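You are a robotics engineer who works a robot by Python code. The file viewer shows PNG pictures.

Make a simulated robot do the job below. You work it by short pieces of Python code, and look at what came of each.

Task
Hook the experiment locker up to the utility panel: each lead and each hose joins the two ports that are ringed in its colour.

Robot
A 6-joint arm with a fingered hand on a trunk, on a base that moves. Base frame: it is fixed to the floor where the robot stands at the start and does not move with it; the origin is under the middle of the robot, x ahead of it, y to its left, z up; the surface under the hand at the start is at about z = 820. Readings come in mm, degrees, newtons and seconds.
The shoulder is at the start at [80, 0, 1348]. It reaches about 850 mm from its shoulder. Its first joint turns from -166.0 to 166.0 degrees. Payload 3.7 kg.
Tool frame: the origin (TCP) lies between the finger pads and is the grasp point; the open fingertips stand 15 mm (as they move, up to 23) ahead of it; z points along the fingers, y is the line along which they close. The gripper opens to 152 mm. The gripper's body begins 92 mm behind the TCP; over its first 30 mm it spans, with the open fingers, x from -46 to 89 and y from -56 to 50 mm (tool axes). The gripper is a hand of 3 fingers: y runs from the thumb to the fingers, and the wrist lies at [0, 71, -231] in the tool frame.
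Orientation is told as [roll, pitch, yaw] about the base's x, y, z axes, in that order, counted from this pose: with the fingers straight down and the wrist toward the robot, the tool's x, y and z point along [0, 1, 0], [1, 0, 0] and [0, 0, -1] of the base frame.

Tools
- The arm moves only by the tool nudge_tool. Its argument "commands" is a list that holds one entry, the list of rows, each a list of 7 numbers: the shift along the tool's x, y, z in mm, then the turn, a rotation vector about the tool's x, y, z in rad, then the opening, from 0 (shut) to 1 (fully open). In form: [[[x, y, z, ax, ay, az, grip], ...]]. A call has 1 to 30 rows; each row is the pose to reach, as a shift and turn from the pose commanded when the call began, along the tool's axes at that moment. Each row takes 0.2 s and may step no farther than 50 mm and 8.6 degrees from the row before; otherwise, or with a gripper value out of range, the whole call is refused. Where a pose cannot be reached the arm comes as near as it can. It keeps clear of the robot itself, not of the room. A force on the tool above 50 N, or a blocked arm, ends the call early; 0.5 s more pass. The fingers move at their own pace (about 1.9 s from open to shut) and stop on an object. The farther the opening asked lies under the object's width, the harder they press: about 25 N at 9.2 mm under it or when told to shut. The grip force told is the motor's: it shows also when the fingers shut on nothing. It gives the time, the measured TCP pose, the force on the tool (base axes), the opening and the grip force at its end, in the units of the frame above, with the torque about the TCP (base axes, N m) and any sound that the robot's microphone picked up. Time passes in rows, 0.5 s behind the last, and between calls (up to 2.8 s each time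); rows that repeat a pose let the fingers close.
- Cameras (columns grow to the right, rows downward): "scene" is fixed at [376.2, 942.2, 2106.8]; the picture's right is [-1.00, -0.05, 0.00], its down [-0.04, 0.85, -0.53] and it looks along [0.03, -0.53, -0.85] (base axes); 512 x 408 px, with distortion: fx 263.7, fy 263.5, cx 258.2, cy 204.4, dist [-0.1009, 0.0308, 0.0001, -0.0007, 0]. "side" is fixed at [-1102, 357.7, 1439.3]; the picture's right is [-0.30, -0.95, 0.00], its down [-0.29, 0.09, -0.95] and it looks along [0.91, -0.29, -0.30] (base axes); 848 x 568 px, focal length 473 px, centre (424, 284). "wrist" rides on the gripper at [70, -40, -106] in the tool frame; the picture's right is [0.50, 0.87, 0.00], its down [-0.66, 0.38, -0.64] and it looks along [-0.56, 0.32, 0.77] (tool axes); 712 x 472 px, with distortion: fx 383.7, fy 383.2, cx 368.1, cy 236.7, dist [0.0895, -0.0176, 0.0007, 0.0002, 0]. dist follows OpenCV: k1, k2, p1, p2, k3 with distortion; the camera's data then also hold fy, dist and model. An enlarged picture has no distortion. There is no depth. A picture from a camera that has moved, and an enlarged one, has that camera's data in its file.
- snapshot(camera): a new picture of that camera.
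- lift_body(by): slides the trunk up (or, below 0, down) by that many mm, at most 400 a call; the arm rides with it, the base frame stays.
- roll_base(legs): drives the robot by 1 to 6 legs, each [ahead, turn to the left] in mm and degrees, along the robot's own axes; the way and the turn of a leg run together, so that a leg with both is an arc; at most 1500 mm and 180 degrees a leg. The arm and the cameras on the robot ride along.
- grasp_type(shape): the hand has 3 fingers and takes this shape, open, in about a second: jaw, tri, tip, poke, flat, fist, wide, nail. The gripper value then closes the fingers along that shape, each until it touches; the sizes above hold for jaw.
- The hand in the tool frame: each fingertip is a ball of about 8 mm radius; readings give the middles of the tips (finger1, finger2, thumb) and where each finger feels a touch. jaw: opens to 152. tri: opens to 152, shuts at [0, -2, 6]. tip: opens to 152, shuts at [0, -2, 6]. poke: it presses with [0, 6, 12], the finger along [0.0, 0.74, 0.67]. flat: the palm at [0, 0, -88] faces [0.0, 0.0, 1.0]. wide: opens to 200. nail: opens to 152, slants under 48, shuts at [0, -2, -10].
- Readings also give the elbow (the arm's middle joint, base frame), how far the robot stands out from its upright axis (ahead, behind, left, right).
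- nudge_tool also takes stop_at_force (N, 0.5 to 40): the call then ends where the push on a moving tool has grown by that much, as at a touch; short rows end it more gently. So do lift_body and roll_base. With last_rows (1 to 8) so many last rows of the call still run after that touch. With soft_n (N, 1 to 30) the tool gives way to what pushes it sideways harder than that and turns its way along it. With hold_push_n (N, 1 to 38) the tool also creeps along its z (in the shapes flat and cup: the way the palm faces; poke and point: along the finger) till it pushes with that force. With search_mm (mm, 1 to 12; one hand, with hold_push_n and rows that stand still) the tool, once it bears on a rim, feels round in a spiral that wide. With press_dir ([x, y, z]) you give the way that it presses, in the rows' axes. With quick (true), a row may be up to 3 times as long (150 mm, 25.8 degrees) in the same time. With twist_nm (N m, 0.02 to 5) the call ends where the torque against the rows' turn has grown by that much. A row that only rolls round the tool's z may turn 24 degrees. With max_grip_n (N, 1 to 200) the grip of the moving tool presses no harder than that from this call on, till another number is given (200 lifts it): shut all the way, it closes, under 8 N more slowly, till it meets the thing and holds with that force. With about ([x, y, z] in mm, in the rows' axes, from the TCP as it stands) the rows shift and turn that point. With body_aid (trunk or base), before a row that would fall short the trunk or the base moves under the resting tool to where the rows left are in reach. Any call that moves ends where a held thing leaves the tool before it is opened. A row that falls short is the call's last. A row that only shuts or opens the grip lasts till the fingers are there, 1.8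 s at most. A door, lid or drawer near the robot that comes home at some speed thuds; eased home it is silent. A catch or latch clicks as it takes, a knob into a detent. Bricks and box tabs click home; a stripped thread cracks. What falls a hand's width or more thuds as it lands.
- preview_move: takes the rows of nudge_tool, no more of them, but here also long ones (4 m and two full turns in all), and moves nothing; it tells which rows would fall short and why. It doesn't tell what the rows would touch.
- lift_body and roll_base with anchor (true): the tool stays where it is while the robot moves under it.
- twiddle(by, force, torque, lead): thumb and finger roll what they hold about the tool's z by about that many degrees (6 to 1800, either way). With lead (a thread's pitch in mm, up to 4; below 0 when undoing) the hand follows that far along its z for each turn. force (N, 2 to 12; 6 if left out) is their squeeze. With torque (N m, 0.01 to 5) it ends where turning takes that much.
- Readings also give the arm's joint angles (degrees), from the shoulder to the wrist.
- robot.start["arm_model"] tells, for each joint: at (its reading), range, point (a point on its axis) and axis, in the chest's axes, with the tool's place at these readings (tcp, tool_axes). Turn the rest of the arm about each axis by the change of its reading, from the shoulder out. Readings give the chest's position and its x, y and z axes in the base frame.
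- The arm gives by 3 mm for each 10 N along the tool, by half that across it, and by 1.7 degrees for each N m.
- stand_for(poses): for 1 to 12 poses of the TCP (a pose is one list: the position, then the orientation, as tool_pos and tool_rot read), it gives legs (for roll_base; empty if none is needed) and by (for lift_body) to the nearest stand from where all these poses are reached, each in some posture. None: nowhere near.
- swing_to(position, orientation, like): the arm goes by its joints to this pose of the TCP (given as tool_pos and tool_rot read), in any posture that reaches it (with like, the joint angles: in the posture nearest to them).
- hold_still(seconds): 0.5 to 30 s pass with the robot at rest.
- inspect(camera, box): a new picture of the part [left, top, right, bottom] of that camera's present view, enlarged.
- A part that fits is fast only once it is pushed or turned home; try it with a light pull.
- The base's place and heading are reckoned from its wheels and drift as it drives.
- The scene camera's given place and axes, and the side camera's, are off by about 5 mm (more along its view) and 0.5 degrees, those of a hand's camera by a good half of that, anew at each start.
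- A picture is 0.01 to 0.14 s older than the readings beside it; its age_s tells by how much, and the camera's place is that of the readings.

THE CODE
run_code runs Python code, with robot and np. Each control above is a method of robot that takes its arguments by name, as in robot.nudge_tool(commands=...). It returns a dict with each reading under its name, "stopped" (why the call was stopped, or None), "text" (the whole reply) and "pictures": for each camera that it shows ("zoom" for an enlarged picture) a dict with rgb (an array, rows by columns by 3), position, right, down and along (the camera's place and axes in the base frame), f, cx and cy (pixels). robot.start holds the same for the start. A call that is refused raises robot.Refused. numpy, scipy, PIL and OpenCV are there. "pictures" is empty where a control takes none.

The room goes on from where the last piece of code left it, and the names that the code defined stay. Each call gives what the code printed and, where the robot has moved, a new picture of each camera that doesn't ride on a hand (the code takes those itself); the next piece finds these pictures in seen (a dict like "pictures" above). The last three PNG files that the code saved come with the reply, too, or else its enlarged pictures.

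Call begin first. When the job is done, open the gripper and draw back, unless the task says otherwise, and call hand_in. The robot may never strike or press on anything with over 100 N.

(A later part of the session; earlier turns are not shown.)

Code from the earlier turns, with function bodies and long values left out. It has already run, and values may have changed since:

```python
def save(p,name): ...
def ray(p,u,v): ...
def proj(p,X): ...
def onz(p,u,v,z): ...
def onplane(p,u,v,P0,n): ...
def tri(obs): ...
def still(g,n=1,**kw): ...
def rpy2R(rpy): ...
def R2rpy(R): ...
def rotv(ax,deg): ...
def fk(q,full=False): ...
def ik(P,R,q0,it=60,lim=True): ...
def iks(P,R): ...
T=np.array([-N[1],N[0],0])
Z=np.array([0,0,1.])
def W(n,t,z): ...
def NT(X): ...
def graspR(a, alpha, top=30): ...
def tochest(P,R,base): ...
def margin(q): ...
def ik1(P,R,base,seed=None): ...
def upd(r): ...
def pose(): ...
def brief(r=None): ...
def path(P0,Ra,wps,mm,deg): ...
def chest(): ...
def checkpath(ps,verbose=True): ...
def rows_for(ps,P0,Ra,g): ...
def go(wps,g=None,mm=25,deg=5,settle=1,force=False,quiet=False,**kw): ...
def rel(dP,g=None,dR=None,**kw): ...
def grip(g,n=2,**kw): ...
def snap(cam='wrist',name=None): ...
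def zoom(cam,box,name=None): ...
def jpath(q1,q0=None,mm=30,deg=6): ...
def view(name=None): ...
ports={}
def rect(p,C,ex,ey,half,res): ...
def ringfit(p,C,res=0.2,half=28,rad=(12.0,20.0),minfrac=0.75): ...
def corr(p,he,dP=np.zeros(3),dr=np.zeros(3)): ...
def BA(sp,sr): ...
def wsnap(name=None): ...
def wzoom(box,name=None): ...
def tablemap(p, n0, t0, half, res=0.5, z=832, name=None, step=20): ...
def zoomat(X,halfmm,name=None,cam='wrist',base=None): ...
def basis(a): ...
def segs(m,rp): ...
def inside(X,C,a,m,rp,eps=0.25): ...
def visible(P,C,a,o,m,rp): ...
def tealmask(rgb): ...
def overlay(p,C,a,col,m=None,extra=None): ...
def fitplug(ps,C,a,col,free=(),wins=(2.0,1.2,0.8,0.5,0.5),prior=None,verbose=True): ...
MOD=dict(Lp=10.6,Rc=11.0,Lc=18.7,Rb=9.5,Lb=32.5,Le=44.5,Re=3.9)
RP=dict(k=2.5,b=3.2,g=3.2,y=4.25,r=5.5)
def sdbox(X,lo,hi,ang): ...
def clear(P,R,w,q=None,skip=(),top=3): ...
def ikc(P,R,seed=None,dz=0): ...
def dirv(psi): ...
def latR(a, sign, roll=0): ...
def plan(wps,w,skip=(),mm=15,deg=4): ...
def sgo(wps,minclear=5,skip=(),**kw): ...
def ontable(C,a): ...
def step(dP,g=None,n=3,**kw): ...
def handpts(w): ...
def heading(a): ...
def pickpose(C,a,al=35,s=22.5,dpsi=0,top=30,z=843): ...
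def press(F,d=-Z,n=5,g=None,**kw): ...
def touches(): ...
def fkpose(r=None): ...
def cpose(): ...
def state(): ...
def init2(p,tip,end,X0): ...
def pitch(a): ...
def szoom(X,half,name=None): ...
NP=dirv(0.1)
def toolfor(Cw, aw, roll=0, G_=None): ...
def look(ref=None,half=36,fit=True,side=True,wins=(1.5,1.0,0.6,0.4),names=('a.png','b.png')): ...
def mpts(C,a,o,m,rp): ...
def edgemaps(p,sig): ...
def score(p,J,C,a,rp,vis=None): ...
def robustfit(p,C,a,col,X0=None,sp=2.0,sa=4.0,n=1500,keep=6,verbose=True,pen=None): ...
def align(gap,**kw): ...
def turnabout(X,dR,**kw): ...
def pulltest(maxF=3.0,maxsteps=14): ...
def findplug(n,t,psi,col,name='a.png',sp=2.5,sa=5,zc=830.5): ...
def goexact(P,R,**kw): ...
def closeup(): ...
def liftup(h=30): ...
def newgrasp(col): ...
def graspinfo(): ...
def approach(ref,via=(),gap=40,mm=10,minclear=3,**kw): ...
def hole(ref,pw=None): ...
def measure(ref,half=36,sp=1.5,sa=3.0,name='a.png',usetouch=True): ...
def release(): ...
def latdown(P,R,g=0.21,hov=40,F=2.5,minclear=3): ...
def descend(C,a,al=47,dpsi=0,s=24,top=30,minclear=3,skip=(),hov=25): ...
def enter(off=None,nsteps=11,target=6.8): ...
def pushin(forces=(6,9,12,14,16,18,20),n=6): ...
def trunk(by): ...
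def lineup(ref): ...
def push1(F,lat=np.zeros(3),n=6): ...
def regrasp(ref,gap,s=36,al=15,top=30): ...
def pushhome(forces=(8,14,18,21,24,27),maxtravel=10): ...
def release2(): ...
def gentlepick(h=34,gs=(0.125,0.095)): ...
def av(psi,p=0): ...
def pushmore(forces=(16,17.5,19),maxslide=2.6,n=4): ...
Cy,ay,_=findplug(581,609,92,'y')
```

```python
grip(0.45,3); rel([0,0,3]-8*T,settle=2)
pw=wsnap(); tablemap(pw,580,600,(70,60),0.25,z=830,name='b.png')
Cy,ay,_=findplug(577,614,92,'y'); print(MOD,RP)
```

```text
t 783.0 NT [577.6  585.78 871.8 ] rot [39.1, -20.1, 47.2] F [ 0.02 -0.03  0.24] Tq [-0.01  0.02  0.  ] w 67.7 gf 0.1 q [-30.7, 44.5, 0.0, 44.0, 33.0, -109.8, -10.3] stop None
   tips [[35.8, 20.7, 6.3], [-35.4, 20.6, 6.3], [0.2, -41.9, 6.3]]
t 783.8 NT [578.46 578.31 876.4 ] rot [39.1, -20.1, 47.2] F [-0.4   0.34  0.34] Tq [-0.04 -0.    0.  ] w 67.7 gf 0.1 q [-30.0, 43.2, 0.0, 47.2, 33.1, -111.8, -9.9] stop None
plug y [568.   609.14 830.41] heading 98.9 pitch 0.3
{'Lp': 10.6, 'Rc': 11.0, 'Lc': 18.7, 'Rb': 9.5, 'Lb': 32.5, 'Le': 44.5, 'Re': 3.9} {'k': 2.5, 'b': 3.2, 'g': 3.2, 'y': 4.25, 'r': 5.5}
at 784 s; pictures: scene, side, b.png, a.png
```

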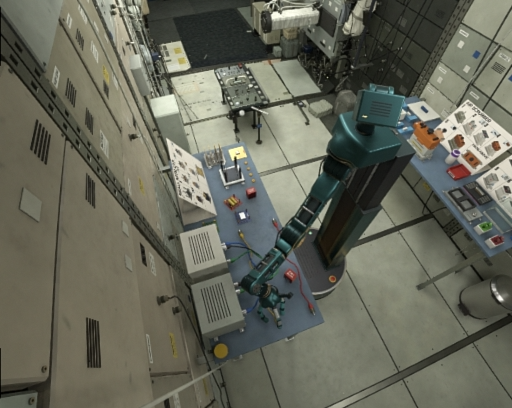

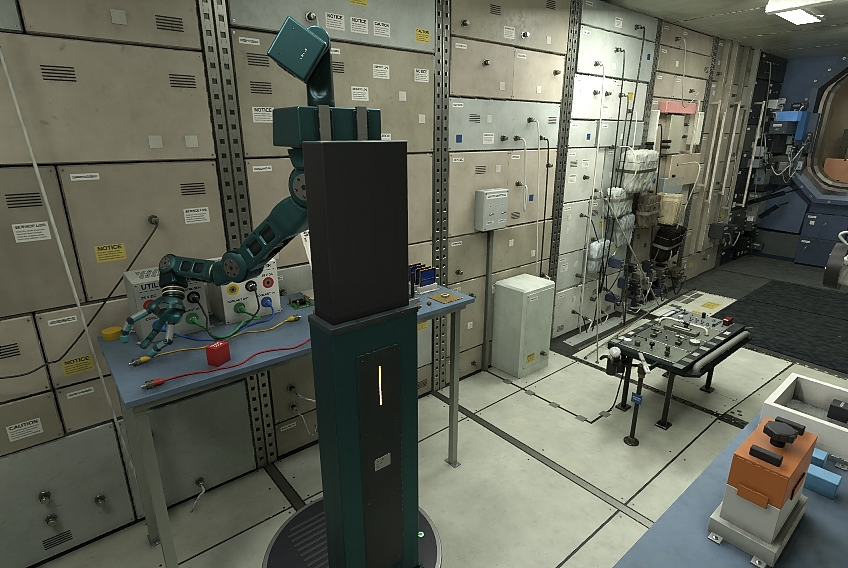

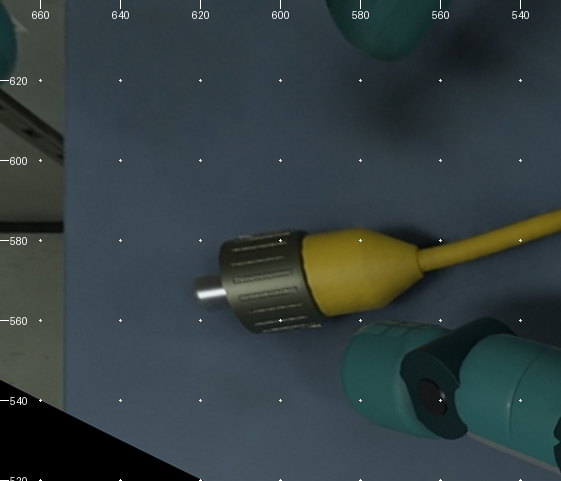

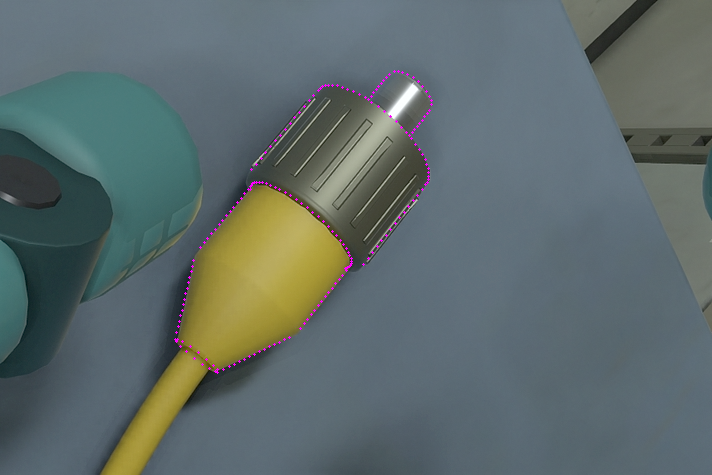

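```python
P,R=pickpose(Cy,ay,al=47,s=25,dpsi=-3); print(ikc(P,R),ikc(P+25*Z,R))
descend(Cy,ay,dpsi=-3,s=25,hov=22)
grip(0.178,3); press(6,n=4); state(); grip(0.157,3); state()
zoomat(Cy-20*ay,40,'b.png')
```

```text
(array([ -30.94,   48.16,    0.  ,   30.59,   30.23, -103.34,  -18.52]), np.float64(0.01645444805670086)) (array([ -30.94,   45.43,    0.  ,   41.85,   31.58, -110.66,  -13.94]), np.float64(0.011705001815450136))
t 785.2 NT [578.22 577.98 876.3 ] rot [39.1, -20.1, 47.2] F [-0.1  -0.15  0.09] Tq [-0.    0.04  0.02] w 29.3 gf 0.0 q [-30.0, 43.1, 0.0, 47.3, 33.1, -111.8, -9.9] stop None
   tips [[13.8, 7.6, 3.1], [-13.2, 8.4, 2.8], [0.5, -19.0, 3.9]]
path: rows 3 margin 5.1 err 0.0 end q [ -31.   48.    0.   32.   30. -104.  -18.]
  clearance [(21.8, 'U', 'wrist', 2), (105.9, 'cube', 'th0', 2), (111.8, 'L', 'arm', 2)]
t 787.6 NT [573.19 584.22 848.3 ] rot [38.8, -19.9, 50.9] F [0.42 0.14 0.03] Tq [ 0.01 -0.01  0.02] w 30.1 gf 0.0 q [-31.0, 48.5, 0.0, 30.5, 30.1, -103.6, -18.4] stop None
t 789.7 NT [572.28 583.83 842.3 ] rot [38.9, -19.8, 50.9] F [-0.39 -0.18  2.07] Tq [0.   0.11 0.01] w 30.0 gf 0.0 q [-30.9, 50.7, 0.0, 24.1, 29.8, -100.1, -20.6] stop None
    touch : [None, None, [-5.0, -23.8, 15.2]]
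t 790.5 NT [572.88 584.78 843.7 ] rot [38.9, -19.9, 50.9] F [-0.21  0.22  4.61] Tq [-0.03  0.11 -0.03] w 30.1 gf 0.1 q [-30.9, 50.6, 0.0, 24.5, 29.8, -100.3, -20.5] stop None
    touch : [None, None, [-5.2, -25.4, 14.9]]
   cam-pose [573.37 584.72 843.33] tips [[20.2, 12.3, 5.9], [-20.3, 10.5, 5.4], [0.1, -22.6, 5.8]] touch(world) [None, None, [554.3, 580.3, 820.7]]
t 791.4 NT [574.21 583.27 840.3 ] rot [38.8, -19.9, 50.9] F [-0.35 -0.34  2.23] Tq [-0.01  0.02  0.  ] w 28.0 gf 3.2 q [-30.9, 50.2, 0.0, 25.0, 29.7, -100.4, -20.4] stop None
    touch : [None, [-13.7, 3.9, 5.0], [-2.7, -15.3, 5.9]]
   tips [[14.5, 7.9, 4.4], [-17.4, 9.5, 5.2], [0.0, -21.0, 5.1]]
t 792.7 NT [573.63 583.18 839.8 ] rot [38.9, -19.9, 50.9] F [-0.16 -0.03  4.94] Tq [0.04 0.1  0.  ] w 28.2 gf 6.3 q [-30.9, 50.9, 0.0, 23.2, 29.7, -99.6, -21.0] stop None
    touch : [[11.8, 5.6, 13.1], [-14.2, 4.0, 4.7], [-3.9, -17.0, 7.9]]
   cam-pose [572.43 585.32 842.03] tips [[13.8, 7.9, 2.9], [-17.4, 9.5, 5.2], [-0.4, -19.9, 5.6]] touch(world) [[569.5, 603.6, 841.3], [583.4, 582.1, 831.6], [560.1, 580.7, 828.2]]
t 793.5 NT [573.72 583.14 839.9 ] rot [39.0, -19.9, 50.9] F [-0.76 -0.54  5.2 ] Tq [0.07 0.04 0.01] w 27.2 gf 8.5 q [-30.8, 50.9, 0.0, 23.3, 29.8, -99.6, -21.1] stop None
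    touch : [[12.3, 6.2, 12.9], [-14.1, 4.3, 4.7], [-2.7, -15.9, 6.7]]
   tips [[14.2, 8.0, 4.1], [-17.4, 9.5, 5.2], [-0.4, -19.9, 5.6]]
   cam-pose [571.51 584.86 839.75] tips [[14.2, 8.0, 4.1], [-17.4, 9.5, 5.2], [-0.4, -19.9, 5.6]] touch(world) [[568.8, 603.5, 839.7], [582.7, 581.9, 829.4], [559.5, 580.6, 827.8]]
at 794 s; pictures: scene, side, b.png
```

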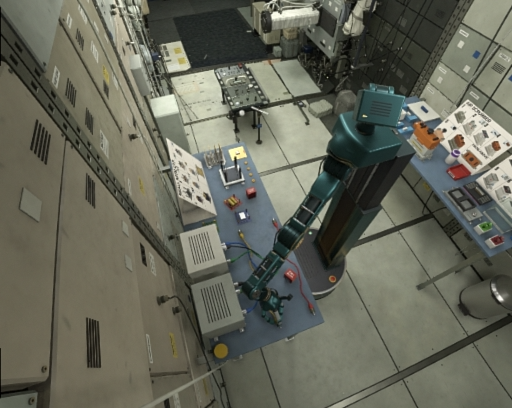

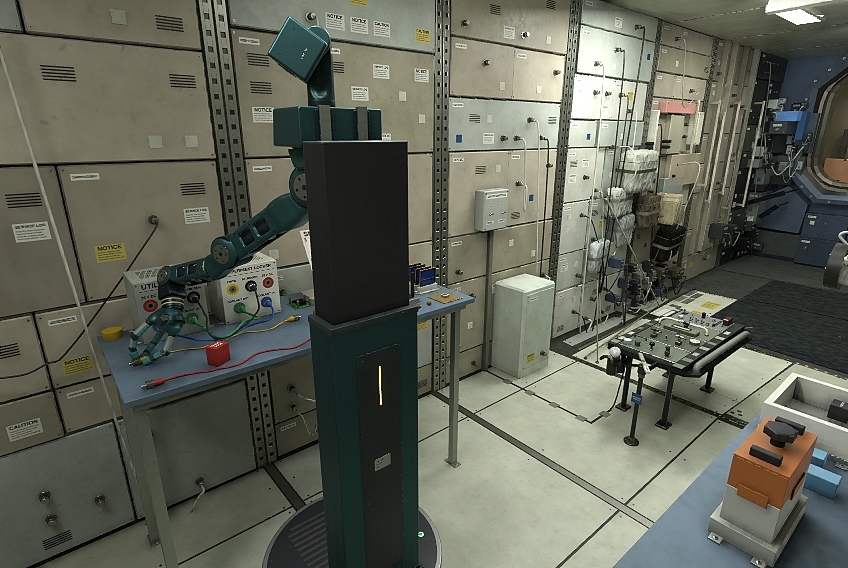

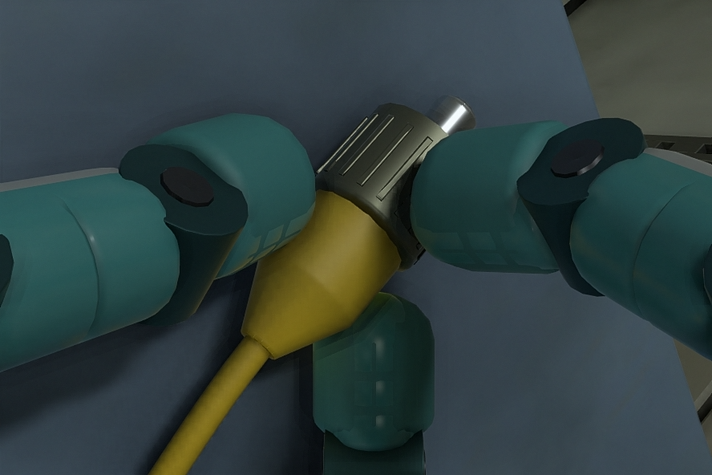

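```python
r=rel([0,0,11],mm=2,settle=2); state()
grip(0.135,3); state()
r=rel([0,0,8],mm=2,settle=3); state()
newgrasp('y'); graspinfo()
```

```text
t 795.6 NT [573.65 584.03 850.2 ] rot [38.7, -19.9, 50.8] F [-0.2   0.08 -0.35] Tq [0.04 0.02 0.02] w 25.6 gf 2.8 q [-31.0, 48.4, 0.0, 30.8, 30.1, -103.9, -18.3] stop None
    touch : [None, [-14.1, 3.5, 5.2], [-2.7, -15.1, 6.1]]
   cam-pose [573.8  584.5  849.69] tips [[14.2, 8.0, 4.1], [-17.4, 9.5, 5.2], [0.1, -21.1, 5.8]] touch(world) [None, [584.3, 581.4, 838.8], [562.5, 580.2, 838.5]]
t 796.7 NT [573.65 584.03 850.2 ] rot [38.7, -19.9, 50.8] F [ 0.06 -0.04 -0.25] Tq [ 0.    0.01 -0.01] w 23.9 gf 7.0 q [-31.0, 48.4, 0.0, 30.8, 30.1, -103.9, -18.3] stop None
    touch : [[7.7, 5.6, 12.3], [-13.5, 4.5, 6.0], [-3.2, -15.1, 6.4]]
   tips [[9.6, 5.5, 2.5], [-15.9, 8.8, 5.1], [-0.1, -20.3, 5.7]]
   cam-pose [573.8  584.5  849.69] tips [[9.6, 5.5, 2.5], [-15.9, 8.8, 5.1], [-0.1, -20.3, 5.7]] touch(world) [[573.2, 599.8, 847.1], [584.7, 582.7, 838.9], [562.7, 580.1, 838.0]]
t 798.6 NT [572.72 583.87 856.5 ] rot [38.7, -19.9, 50.8] F [ 0.2  -0.09 -0.42] Tq [-0.04  0.03 -0.01] w 24.0 gf 4.5 q [-31.0, 47.3, 0.0, 34.9, 30.6, -106.5, -16.7] stop None
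    touch : [None, [-14.5, 4.0, 5.1], [-3.2, -14.7, 6.9]]
   cam-pose [572.29 584.25 856.59] tips [[11.8, 6.6, 2.0], [-16.3, 10.1, 5.1], [-0.1, -20.3, 5.7]] touch(world) [None, [583.4, 581.1, 845.7], [561.5, 580.4, 844.6]]
   in hand [ 9.07  4.2  27.65] [0.64 0.33 0.7 ] changed [2.57 0.4  1.65] 10.2 deg heading 97.9 pitch -1.6
   in hand [ 9.11  4.19 27.61] [0.64 0.33 0.7 ] changed [ 0.04 -0.01 -0.04] 0.2 deg heading 98.0 pitch -1.4
   alpha 45.8 contacts (s,up,side) [None, [30.8, 2.2, -10.4], [28.4, 0.4, 11.3]] TCP [26.4 12.8  0.6]
at 799 s; pictures: scene, side, a.png
```

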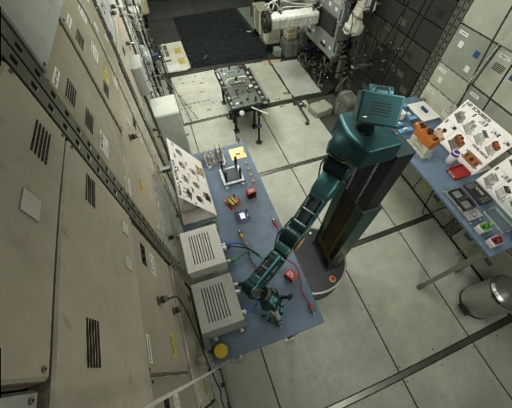

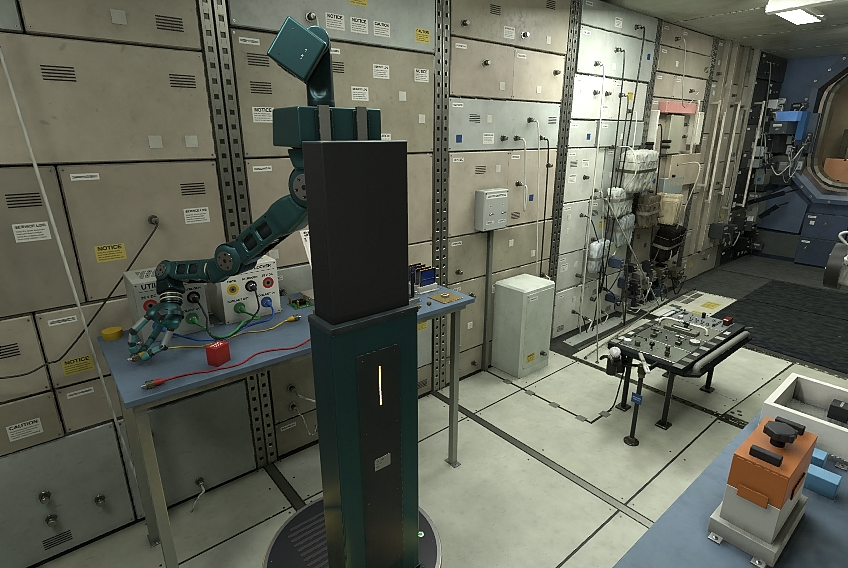

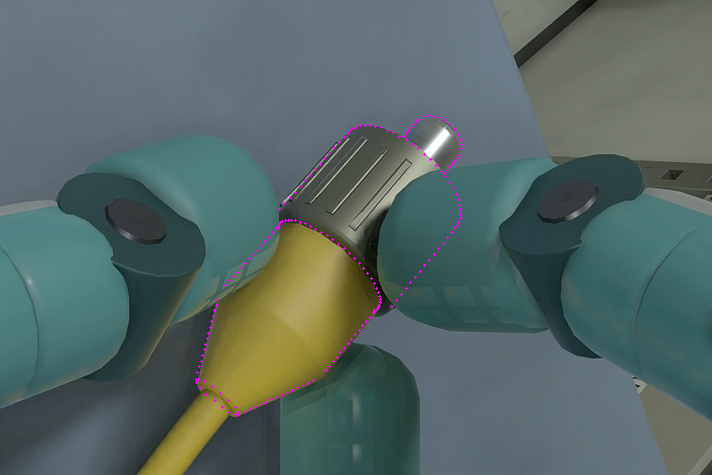

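```python
grip(0.113,3); state(); measure(None,sp=2.5,sa=8); graspinfo()
r=upd(robot.hold_still(seconds=3)); brief(); print(r['fingertips']); measure(None,sp=1.5,sa=3); graspinfo()
```

```text
t 799.7 NT [572.85 583.92 856.6 ] rot [38.7, -19.9, 50.8] F [-0.15 -0.19 -0.39] Tq [-0.04 -0.    0.  ] w 22.8 gf 10.9 q [-31.0, 47.3, 0.0, 34.9, 30.6, -106.5, -16.7] stop None
    touch : [[3.5, 4.2, 10.4], [-13.5, 4.7, 5.9], [-3.1, -15.3, 7.7]]
   tips [[8.7, 3.7, 0.1], [-15.3, 8.4, 4.1], [-0.1, -20.3, 5.7]]
   cam-pose [572.29 584.25 856.59] tips [[8.7, 3.7, 0.1], [-15.3, 8.4, 4.1], [-0.1, -20.3, 5.7]] touch(world) [[573.1, 595.2, 852.4], [583.4, 582.5, 845.9], [560.9, 580.7, 843.9]]
   in hand [ 6.02  2.75 30.21] [0.54 0.28 0.8 ] changed [-3.09 -1.44  2.6 ] 8.7 deg heading 97.3 pitch -10.1
   alpha 37.1 contacts (s,up,side) [[16.7, 10.8, -1.9], [29.3, 2.2, -10.6], [27.9, -0.2, 11.8]] TCP [28.1 13.   0.4]
t 802.7 NT [572.76 583.96 856.6 ] rot [38.7, -19.9, 50.8] F [ 0.16  0.08 -0.17] Tq [-0.02  0.01  0.  ] w 22.4 gf 7.2 q [-31.0, 47.3, 0.0, 34.9, 30.6, -106.5, -16.7] stop None
    touch : [[5.2, 5.1, 10.8], [-14.0, 3.9, 5.1], [-4.5, -15.2, 6.4]]
[[9.7, 4.6, 1.9], [-16.1, 9.4, 5.4], [-0.1, -20.3, 5.7]]
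   in hand [ 6.9   3.01 29.73] [0.57 0.29 0.77] changed [ 0.88  0.25 -0.48] 2.4 deg heading 97.9 pitch -7.8
   alpha 39.5 contacts (s,up,side) [[15.0, 11.7, -1.8], [30.6, 2.3, -10.0], [29.7, -0.2, 11.2]] TCP [27.7 13.1  0.6]
at 803 s; pictures: scene, side, a.png
```

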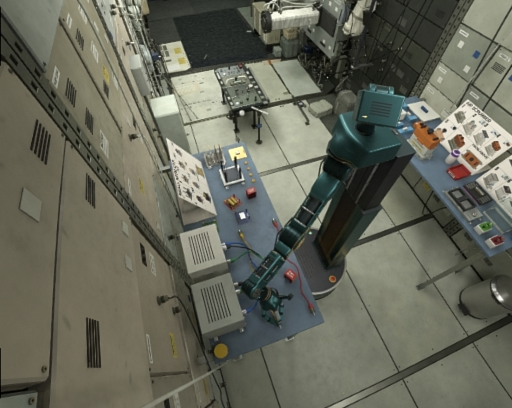

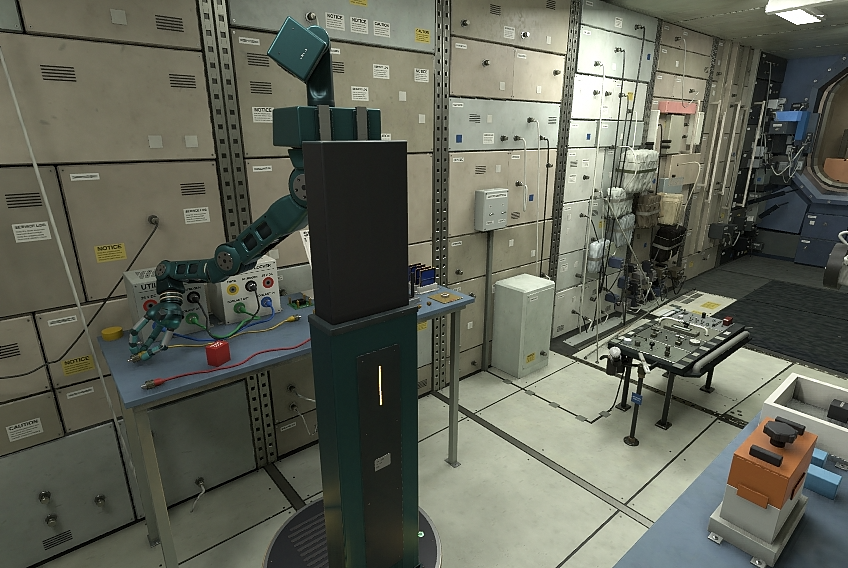

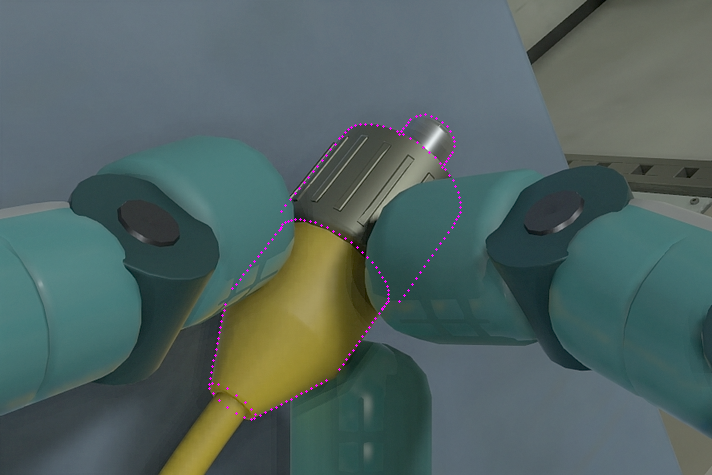

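```python
wps=[toolfor(W(580,595,870),av(85,0)),toolfor(W(615,540,915),av(55,0)),toolfor(W(655,485,945),av(22,0))]
for dz in (0,30,60):
    print(dz,[ (ikc(*w_,dz=dz)[0].round(0).tolist(),round(ikc(*w_,dz=dz)[1],1)) for w_ in wps+[toolfor(ports['Uy']-3*NP,NP)]])
```

```text
0 [([-27.0, 32.0, 0.0, 68.0, 41.0, -111.0, -1.0], np.float64(0.0)), ([-25.0, 20.0, 0.0, 98.0, 43.0, -106.0, 32.0], np.float64(0.0)), ([-30.0, 16.0, 0.0, 111.0, 28.0, -95.0, 64.0], np.float64(0.0)), ([-34.0, 21.0, 0.0, 103.0, 13.0, -84.0, 82.0], np.float64(0.0))]
30 [([-27.0, 32.0, 0.0, 61.0, 40.0, -106.0, -6.0], np.float64(0.0)), ([-25.0, 18.0, 0.0, 94.0, 42.0, -102.0, 28.0], np.float64(0.0)), ([-30.0, 14.0, 0.0, 107.0, 28.0, -89.0, 61.0], np.float64(0.0)), ([-34.0, 19.0, 0.0, 99.0, 13.0, -78.0, 80.0], np.float64(0.0))]
60 [([-27.0, 33.0, 0.0, 53.0, 39.0, -100.0, -11.0], np.float64(0.0)), ([-25.0, 17.0, 0.0, 89.0, 41.0, -97.0, 24.0], np.float64(0.0)), ([-30.0, 12.0, 0.0, 103.0, 28.0, -84.0, 58.0], np.float64(0.0)), ([-34.0, 18.0, 0.0, 94.0, 13.0, -72.0, 79.0], np.float64(0.0))]
at 803 s; pictures: none, as the robot has not moved
```

```python
sgo(wps,mm=8,deg=3,settle=3,stop_at_force=6); measure(None,sp=2.5,sa=8); measure(None,sp=1,sa=3); graspinfo(); zoom('scene',[225,215,325,340],'b.png')
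```

```text
path: rows 21 margin 3.8 err 0.0 end q [-30.  16.   0. 111.  28. -95.  64.]
  clearance [(22.5, 'table', 'th2', 0), (34.2, 'U', 'wrist', 0), (98.4, 'L', 'wrist', 3), (99.0, 'cube', 'th0', 4)]
t 810.8 NT [629.08 475.36 958.3 ] rot [45.8, -24.4, -27.2] F [-0.27  0.12 -0.3 ] Tq [ 0.01  0.04 -0.03] w 22.6 gf 6.7 q [-29.9, 15.9, 0.0, 110.6, 28.1, -94.3, 62.9] stop None
    touch : [None, [-14.0, 3.7, 6.3], [-4.2, -15.2, 6.7]]
   in hand [ 6.67  3.88 30.33] [0.59 0.31 0.74] changed [-0.23  0.87  0.6 ] 2.4 deg heading 22.3 pitch 2.3
   in hand [ 6.68  3.88 30.33] [0.59 0.31 0.74] changed [ 0.01  0.   -0.  ] 0.1 deg heading 22.3 pitch 2.4
   alpha 41.9 contacts (s,up,side) [None, [30.2, 2.9, -9.1], [29.9, 1.3, 12.1]] TCP [27.7 14.5  1.3]
at 811 s; pictures: scene, side, a.png, b.png
```

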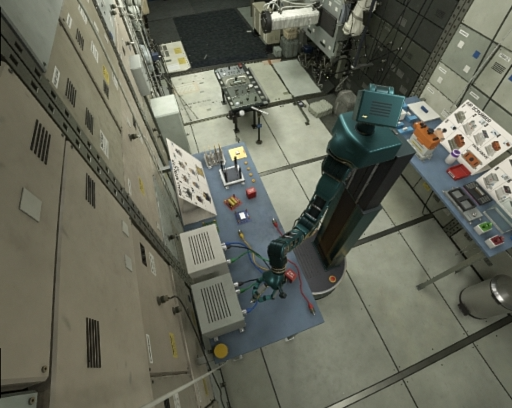

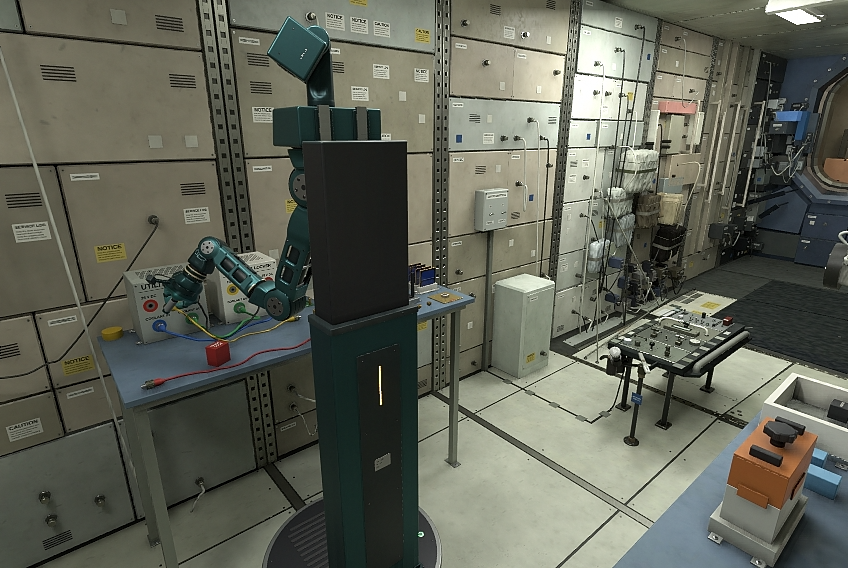

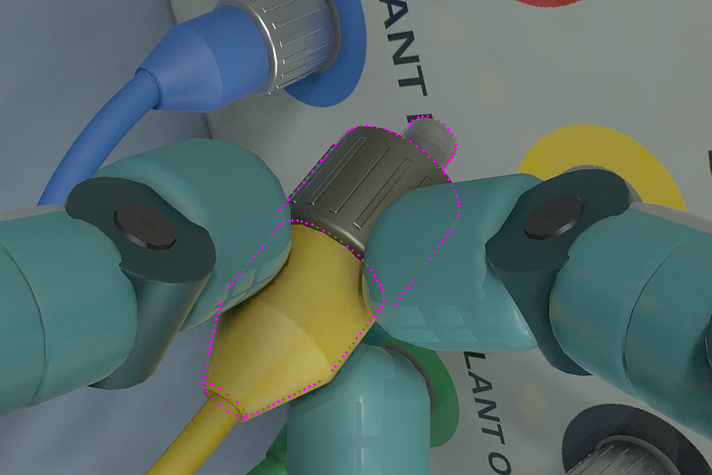

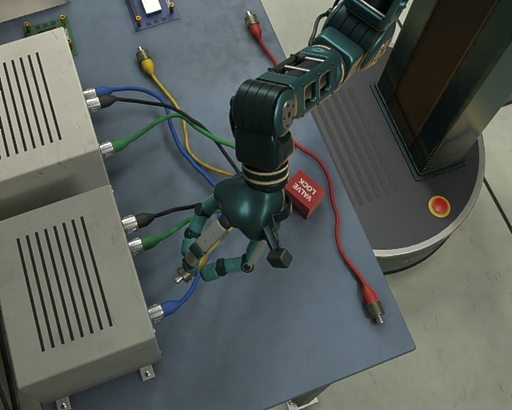

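```python
approach('Uy',gap=22); measure('Uy'); align(12.5); measure('Uy',sp=1,sa=2); graspinfo(); zoomat(ports['Uy']-6*NP,18,'b.png')
```

```text
path: rows 8 margin 21.4 err 0.0 end q [-33.  23.   0. 102.  14. -87.  83.]
  clearance [(119.0, 'table', 'th2', 7), (121.0, 'L', 'f21', 7), (138.2, 'cube', 'palm', 0)]
path: rows 6 margin 21.4 err 0.0 end q [-34.  20.   0. 106.  13. -88.  84.]
  clearance [(22.0, 'U', 'f11', 5), (119.4, 'table', 'th1', 0), (129.7, 'L', 'f21', 5), (138.2, 'cube', 'palm', 0)]
t 813.5 NT [659.38 458.8  960.3 ] rot [43.4, -23.4, -48.8] F [ 0.13 -0.06 -0.51] Tq [-0.03 -0.03 -0.02] w 23.0 gf 7.3 q [-34.5, 20.3, 0.0, 105.4, 13.2, -87.6, 84.5] stop None
    touch : [None, [-13.6, 3.6, 6.0], [-4.1, -14.2, 6.3]]
   in hand [ 7.8   3.51 28.56] [0.61 0.31 0.73] changed [ 1.12 -0.37 -1.77] 1.2 deg heading -0.0 pitch 1.2
   ring off [-0.82 -0.15  0.44] radii [12.14 20.17] frac 0.86
   tip-hole (n,t,z) [-11.5    0.62   4.75] collar gap 22.1
t 815.2 NT [669.34 458.88 956.6 ] rot [42.2, -22.9, -48.2] F [-0.46 -0.26 -0.51] Tq [ 0.02 -0.03  0.04] w 23.0 gf 6.8 q [-33.3, 21.9, 0.0, 102.5, 14.5, -87.4, 83.8] stop None
    touch : [None, [-14.2, 4.9, 6.8], [-2.8, -15.1, 7.9]]
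   in hand [ 7.33  3.64 28.77] [0.6  0.31 0.73] changed [-0.47  0.13  0.21] 0.3 deg heading -0.0 pitch -0.3
   ring off [ 0.52 -0.49 -0.03] radii [11.97 19.88] frac 0.69
   tip-hole (n,t,z) [-1.65 -0.05 -0.57] collar gap 12.2
   alpha 42.8 contacts (s,up,side) [None, [28.7, 2.0, -10.8], [27.2, 0.5, 12.1]] TCP [26.7 13.5  0.8]
at 815 s; pictures: scene, side, a.png, b.png
```

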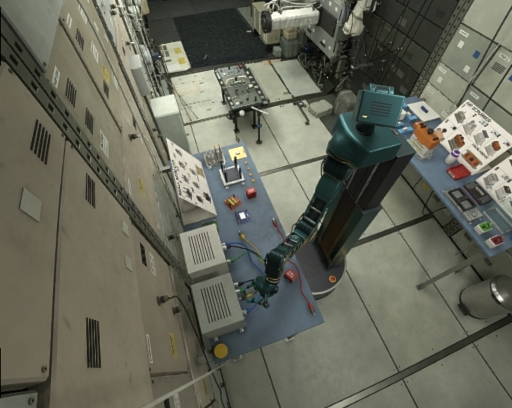

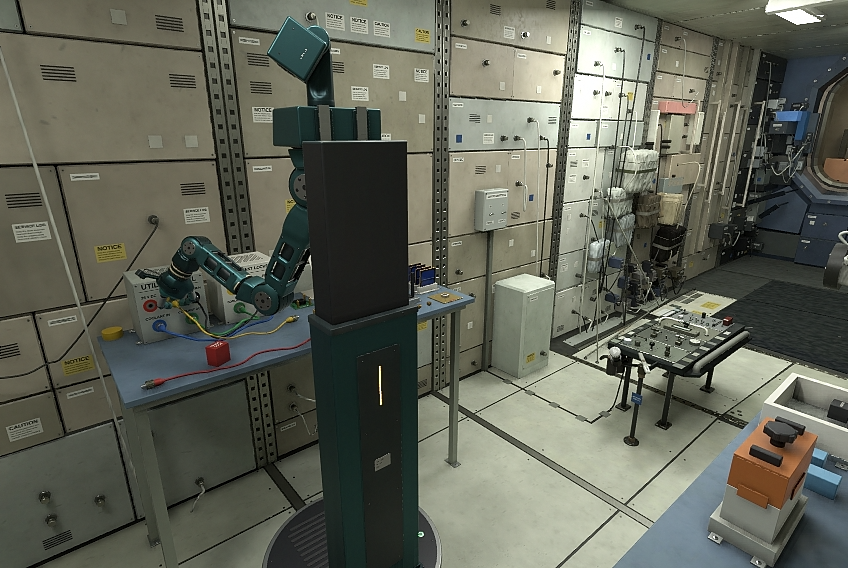

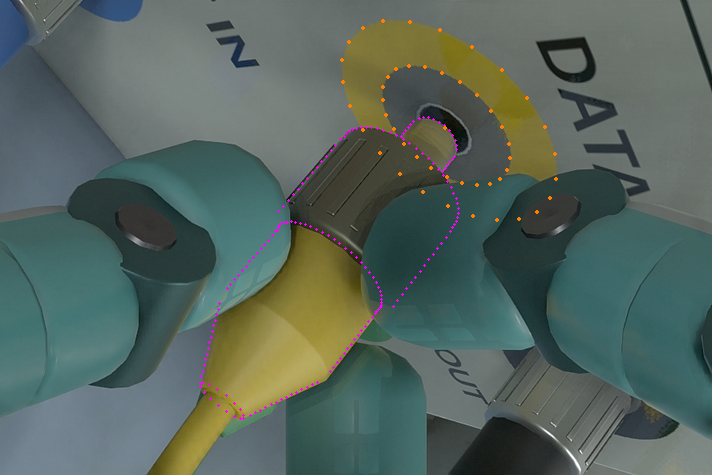

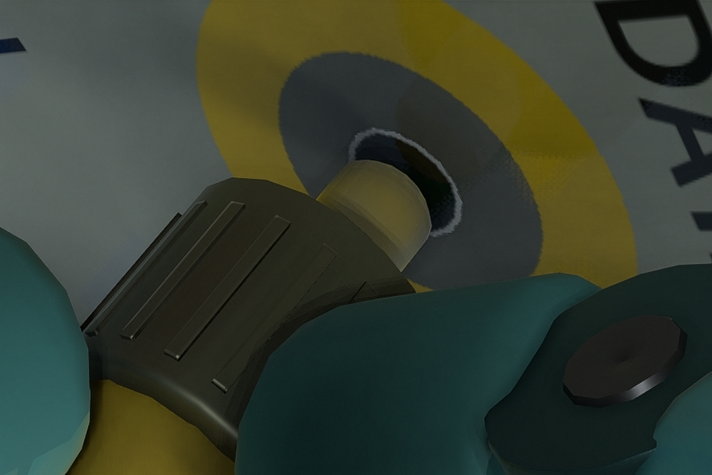

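```python
enter(off=0.0*Z); brief(); zoomat(ports['Uy']-8*NP,22,'b.png')
```

```text
F [-0.34 -0.05 -0.87] gap~12.6 cmd 11.1 gf 7.2 
   F [-0.3  -0.1  -0.57] gap~12.6 cmd 10.3 gf 7.0 
   F [-0.27 -0.1  -0.62] gap~10.5 cmd 9.5 gf 6.6 
   F [-0.49 -0.26 -0.79] gap~9.8 cmd 8.7 gf 7.0 
   F [-1.73 -0.31 -0.66] gap~9.7 cmd 7.9 gf 9.4 
   F [-1.02 -0.55 -0.71] gap~9.6 cmd 7.1 gf 6.0 
   F [-1.7  -0.45 -0.34] gap~9.3 cmd 6.3 gf 6.4 
   F [-2.29 -0.41 -0.19] gap~7.7 cmd 5.5 gf 11.3 
   F [-1.46 -0.37 -0.31] gap~7.8 cmd 4.7 gf 8.5 
t 826.6 NT [675.5  457.57 957.7 ] rot [42.1, -22.9, -48.3] F [-1.46 -0.37 -0.31] Tq [-0.01  0.02 -0.03] w 22.4 gf 8.5 q [-32.9, 22.7, 0.0, 101.2, 14.8, -87.1, 83.4] stop None
    touch : [None, [-13.7, 3.4, 7.5], [-3.8, -13.7, 7.3]]
at 827 s; pictures: scene, side, b.png
```

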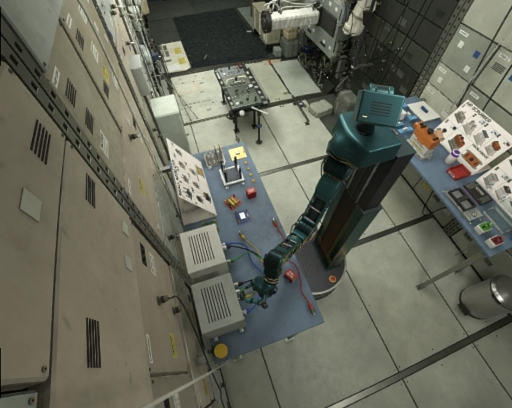

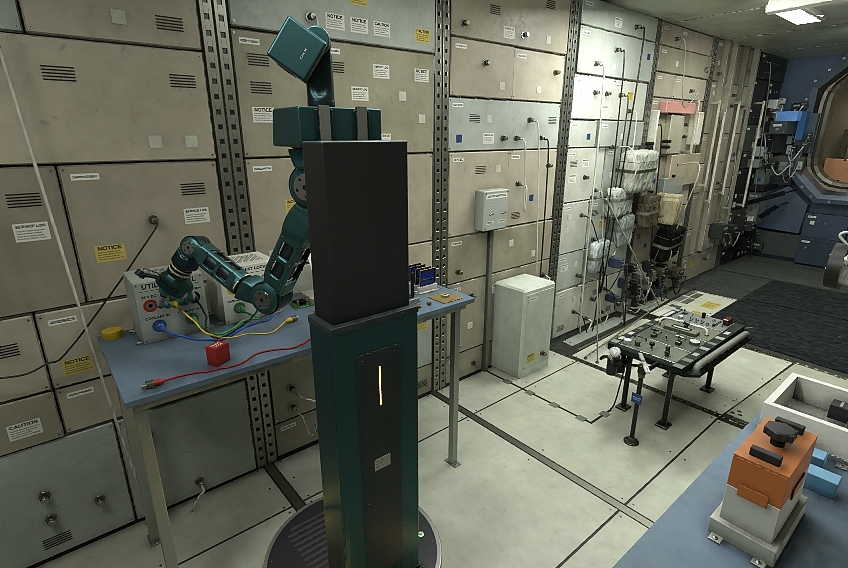

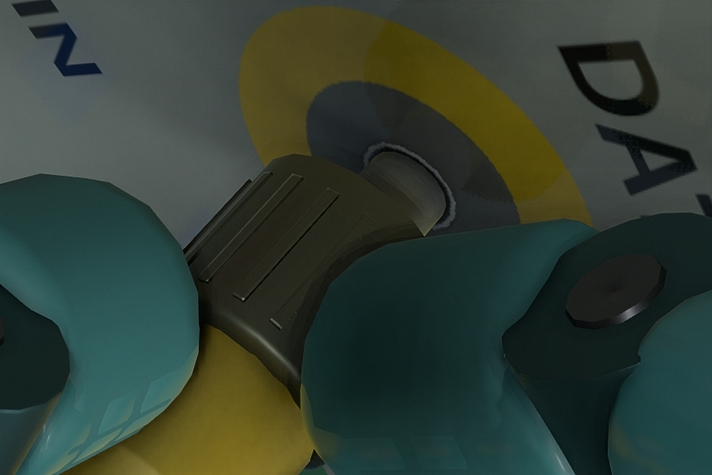

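```python
measure('Uy',sp=1.5,sa=4); graspinfo()
```

```text
in hand [ 5.23  3.36 28.98] [0.55 0.35 0.76] changed [-2.11 -0.28  0.21] 4.0 deg heading -3.8 pitch -2.2
   ring off [-0.3  -0.62  0.74] radii [12.07 20.08] frac 0.67
   tip-hole (n,t,z) [ 2.31 -1.42 -2.41] collar gap 8.3
   alpha 40.9 contacts (s,up,side) [None, [26.7, 1.4, -10.3], [27.4, 2.1, 9.4]] TCP [26.  14.3 -0.8]
at 827 s; pictures: a.png
```

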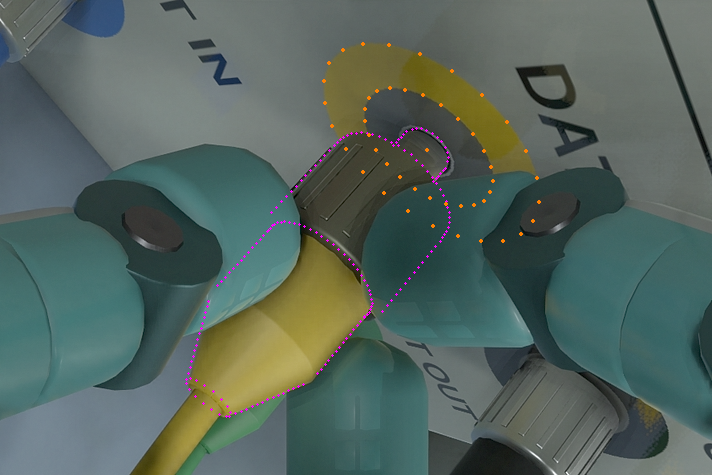

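```python
for i in range(4):
    r=step(1.0*NP-0.3*Z-0.3*T); print('   F',NT(r['mean force']),'TCP',NT(cpose()[0]),'gf',r['grip_force'],r.get('touch'),r.get('heard',''),r['stopped'] or '')
    if r['stopped'] or r['mean force']@NP<-5: break
measure('Uy',sp=1.5,sa=4); graspinfo()
```

```text
F [-3.5  -0.86 -0.3 ] TCP [677.2  459.35 957.  ] gf 12.2 [[0.6, 1.2, 8.3], [-12.7, 2.8, 6.2], [-4.2, -14.4, 6.1]]  
   F [-4.45 -0.02  0.52] TCP [676.73 458.87 959.43] gf 12.6 [[0.0, 0.8, 7.7], [-12.7, 2.7, 6.1], [-4.5, -13.6, 6.1]]  
   F [-5.27  0.06 -0.39] TCP [676.96 458.35 957.3 ] gf 14.1 [[0.2, 0.5, 8.1], [-12.9, 2.9, 5.7], [-3.3, -14.6, 5.7]]  
   in hand [ 3.96  2.8  28.28] [0.48 0.34 0.81] changed [-1.27 -0.56 -0.7 ] 5.2 deg heading -5.4 pitch -7.2
   ring off [-0.54 -0.19  0.27] radii [12.11 20.14] frac 0.65
   tip-hole (n,t,z) [ 2.79 -1.92 -3.39] collar gap 7.7
   alpha 36.1 contacts (s,up,side) [[18.9, 8.2, -1.3], [26.3, 1.0, -10.1], [27.7, 1.5, 9.8]] TCP [25.7 12.6 -1.6]
at 830 s; pictures: scene, side, a.png
```

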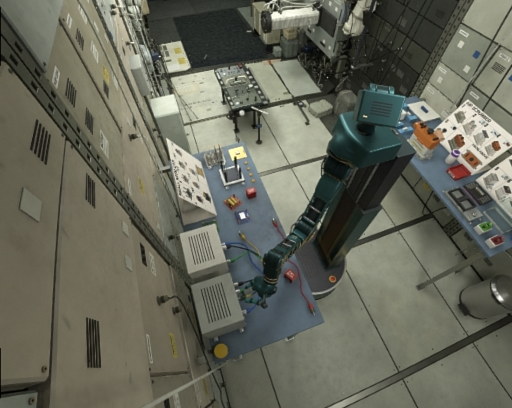

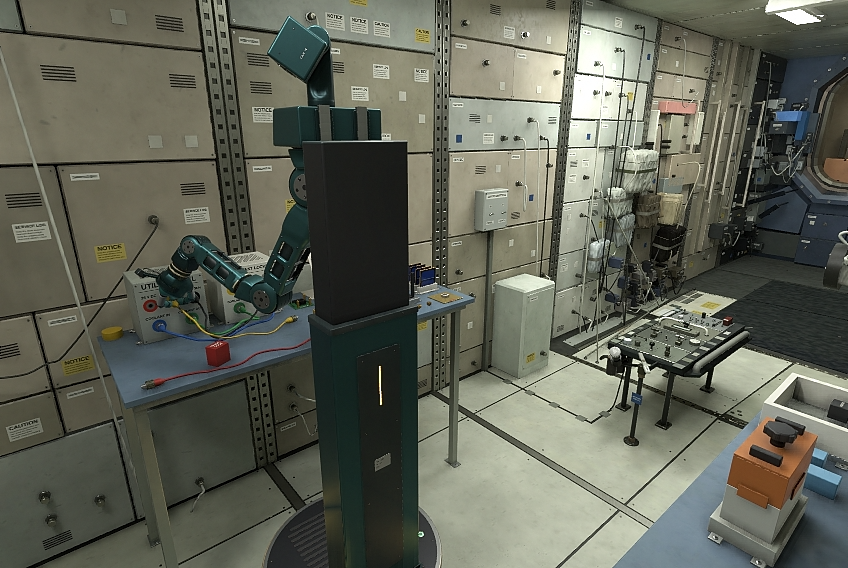

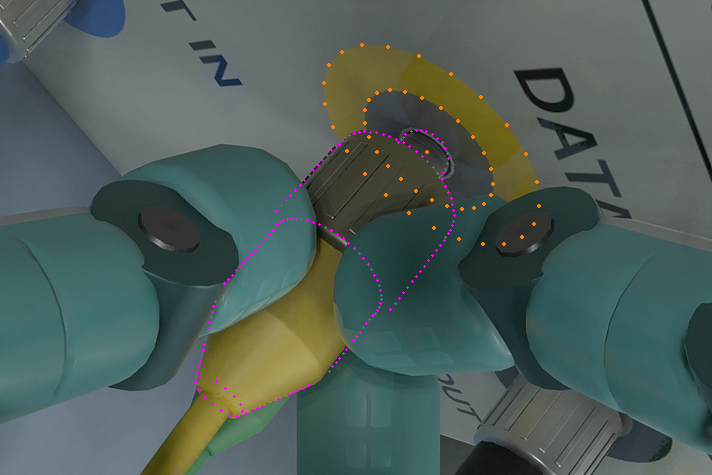

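```python
zoomat(ports['Uy']-20*NP,40,'c.png',cam='scene'); zoomat(ports['Uy']-20*NP,40,'a.png',cam='side'); zoomat(ports['Uy']-8*NP,20,'b.png')
```

```text
at 830 s; pictures: c.png, a.png, b.png
```

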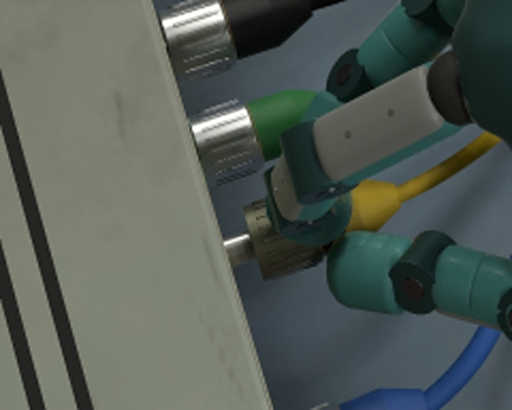

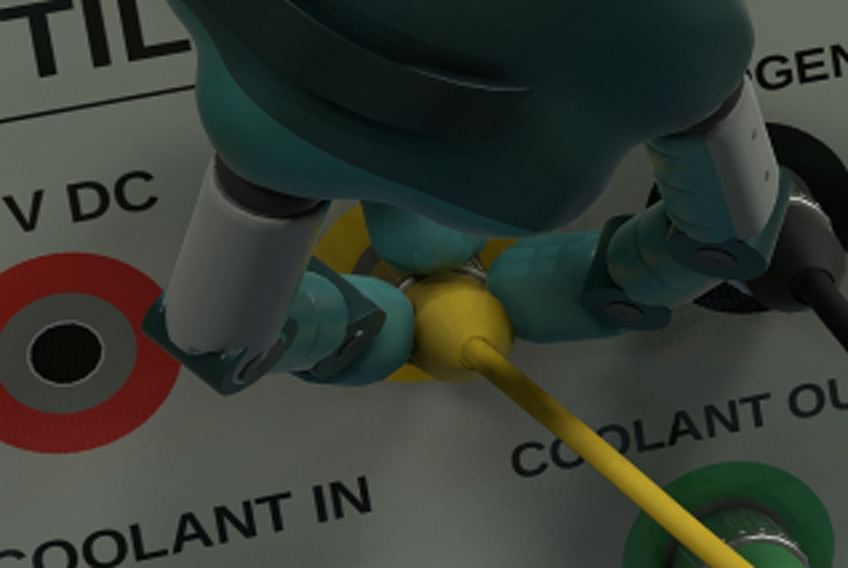

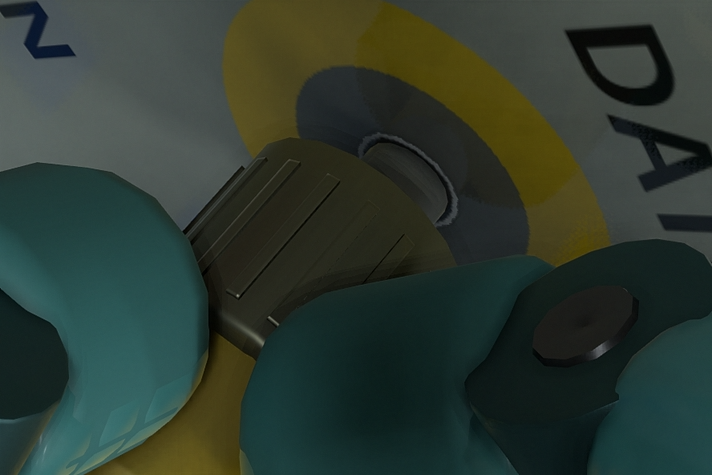

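```python
r=push1(6,-1.2*Z,n=4); print(r.get('touch'))
if not r['stopped']: r=push1(8,-0.5*Z,n=5); print(r.get('touch'))
zoomat(ports['Uy']-20*NP,40,'c.png',cam='scene'); zoomat(ports['Uy']-20*NP,40,'a.png',cam='side'); zoomat(ports['Uy']-8*NP,20,'b.png')
```

```text
push 6 F [-5.52  0.43  0.85] TCP [678.7  458.94 956.23] gf 14.8 heard None 
[[0.8, 0.5, 7.7], [-13.2, 3.6, 5.6], [-3.7, -13.6, 5.6]]
   push 8 F [-6.4  -0.06  1.07] TCP [679.44 458.92 957.07] gf 13.9 heard None 
[[0.2, -0.1, 7.6], [-12.5, 2.6, 7.2], [-3.8, -12.4, 5.4]]
at 833 s; pictures: scene, side, c.png, a.png, b.png
```

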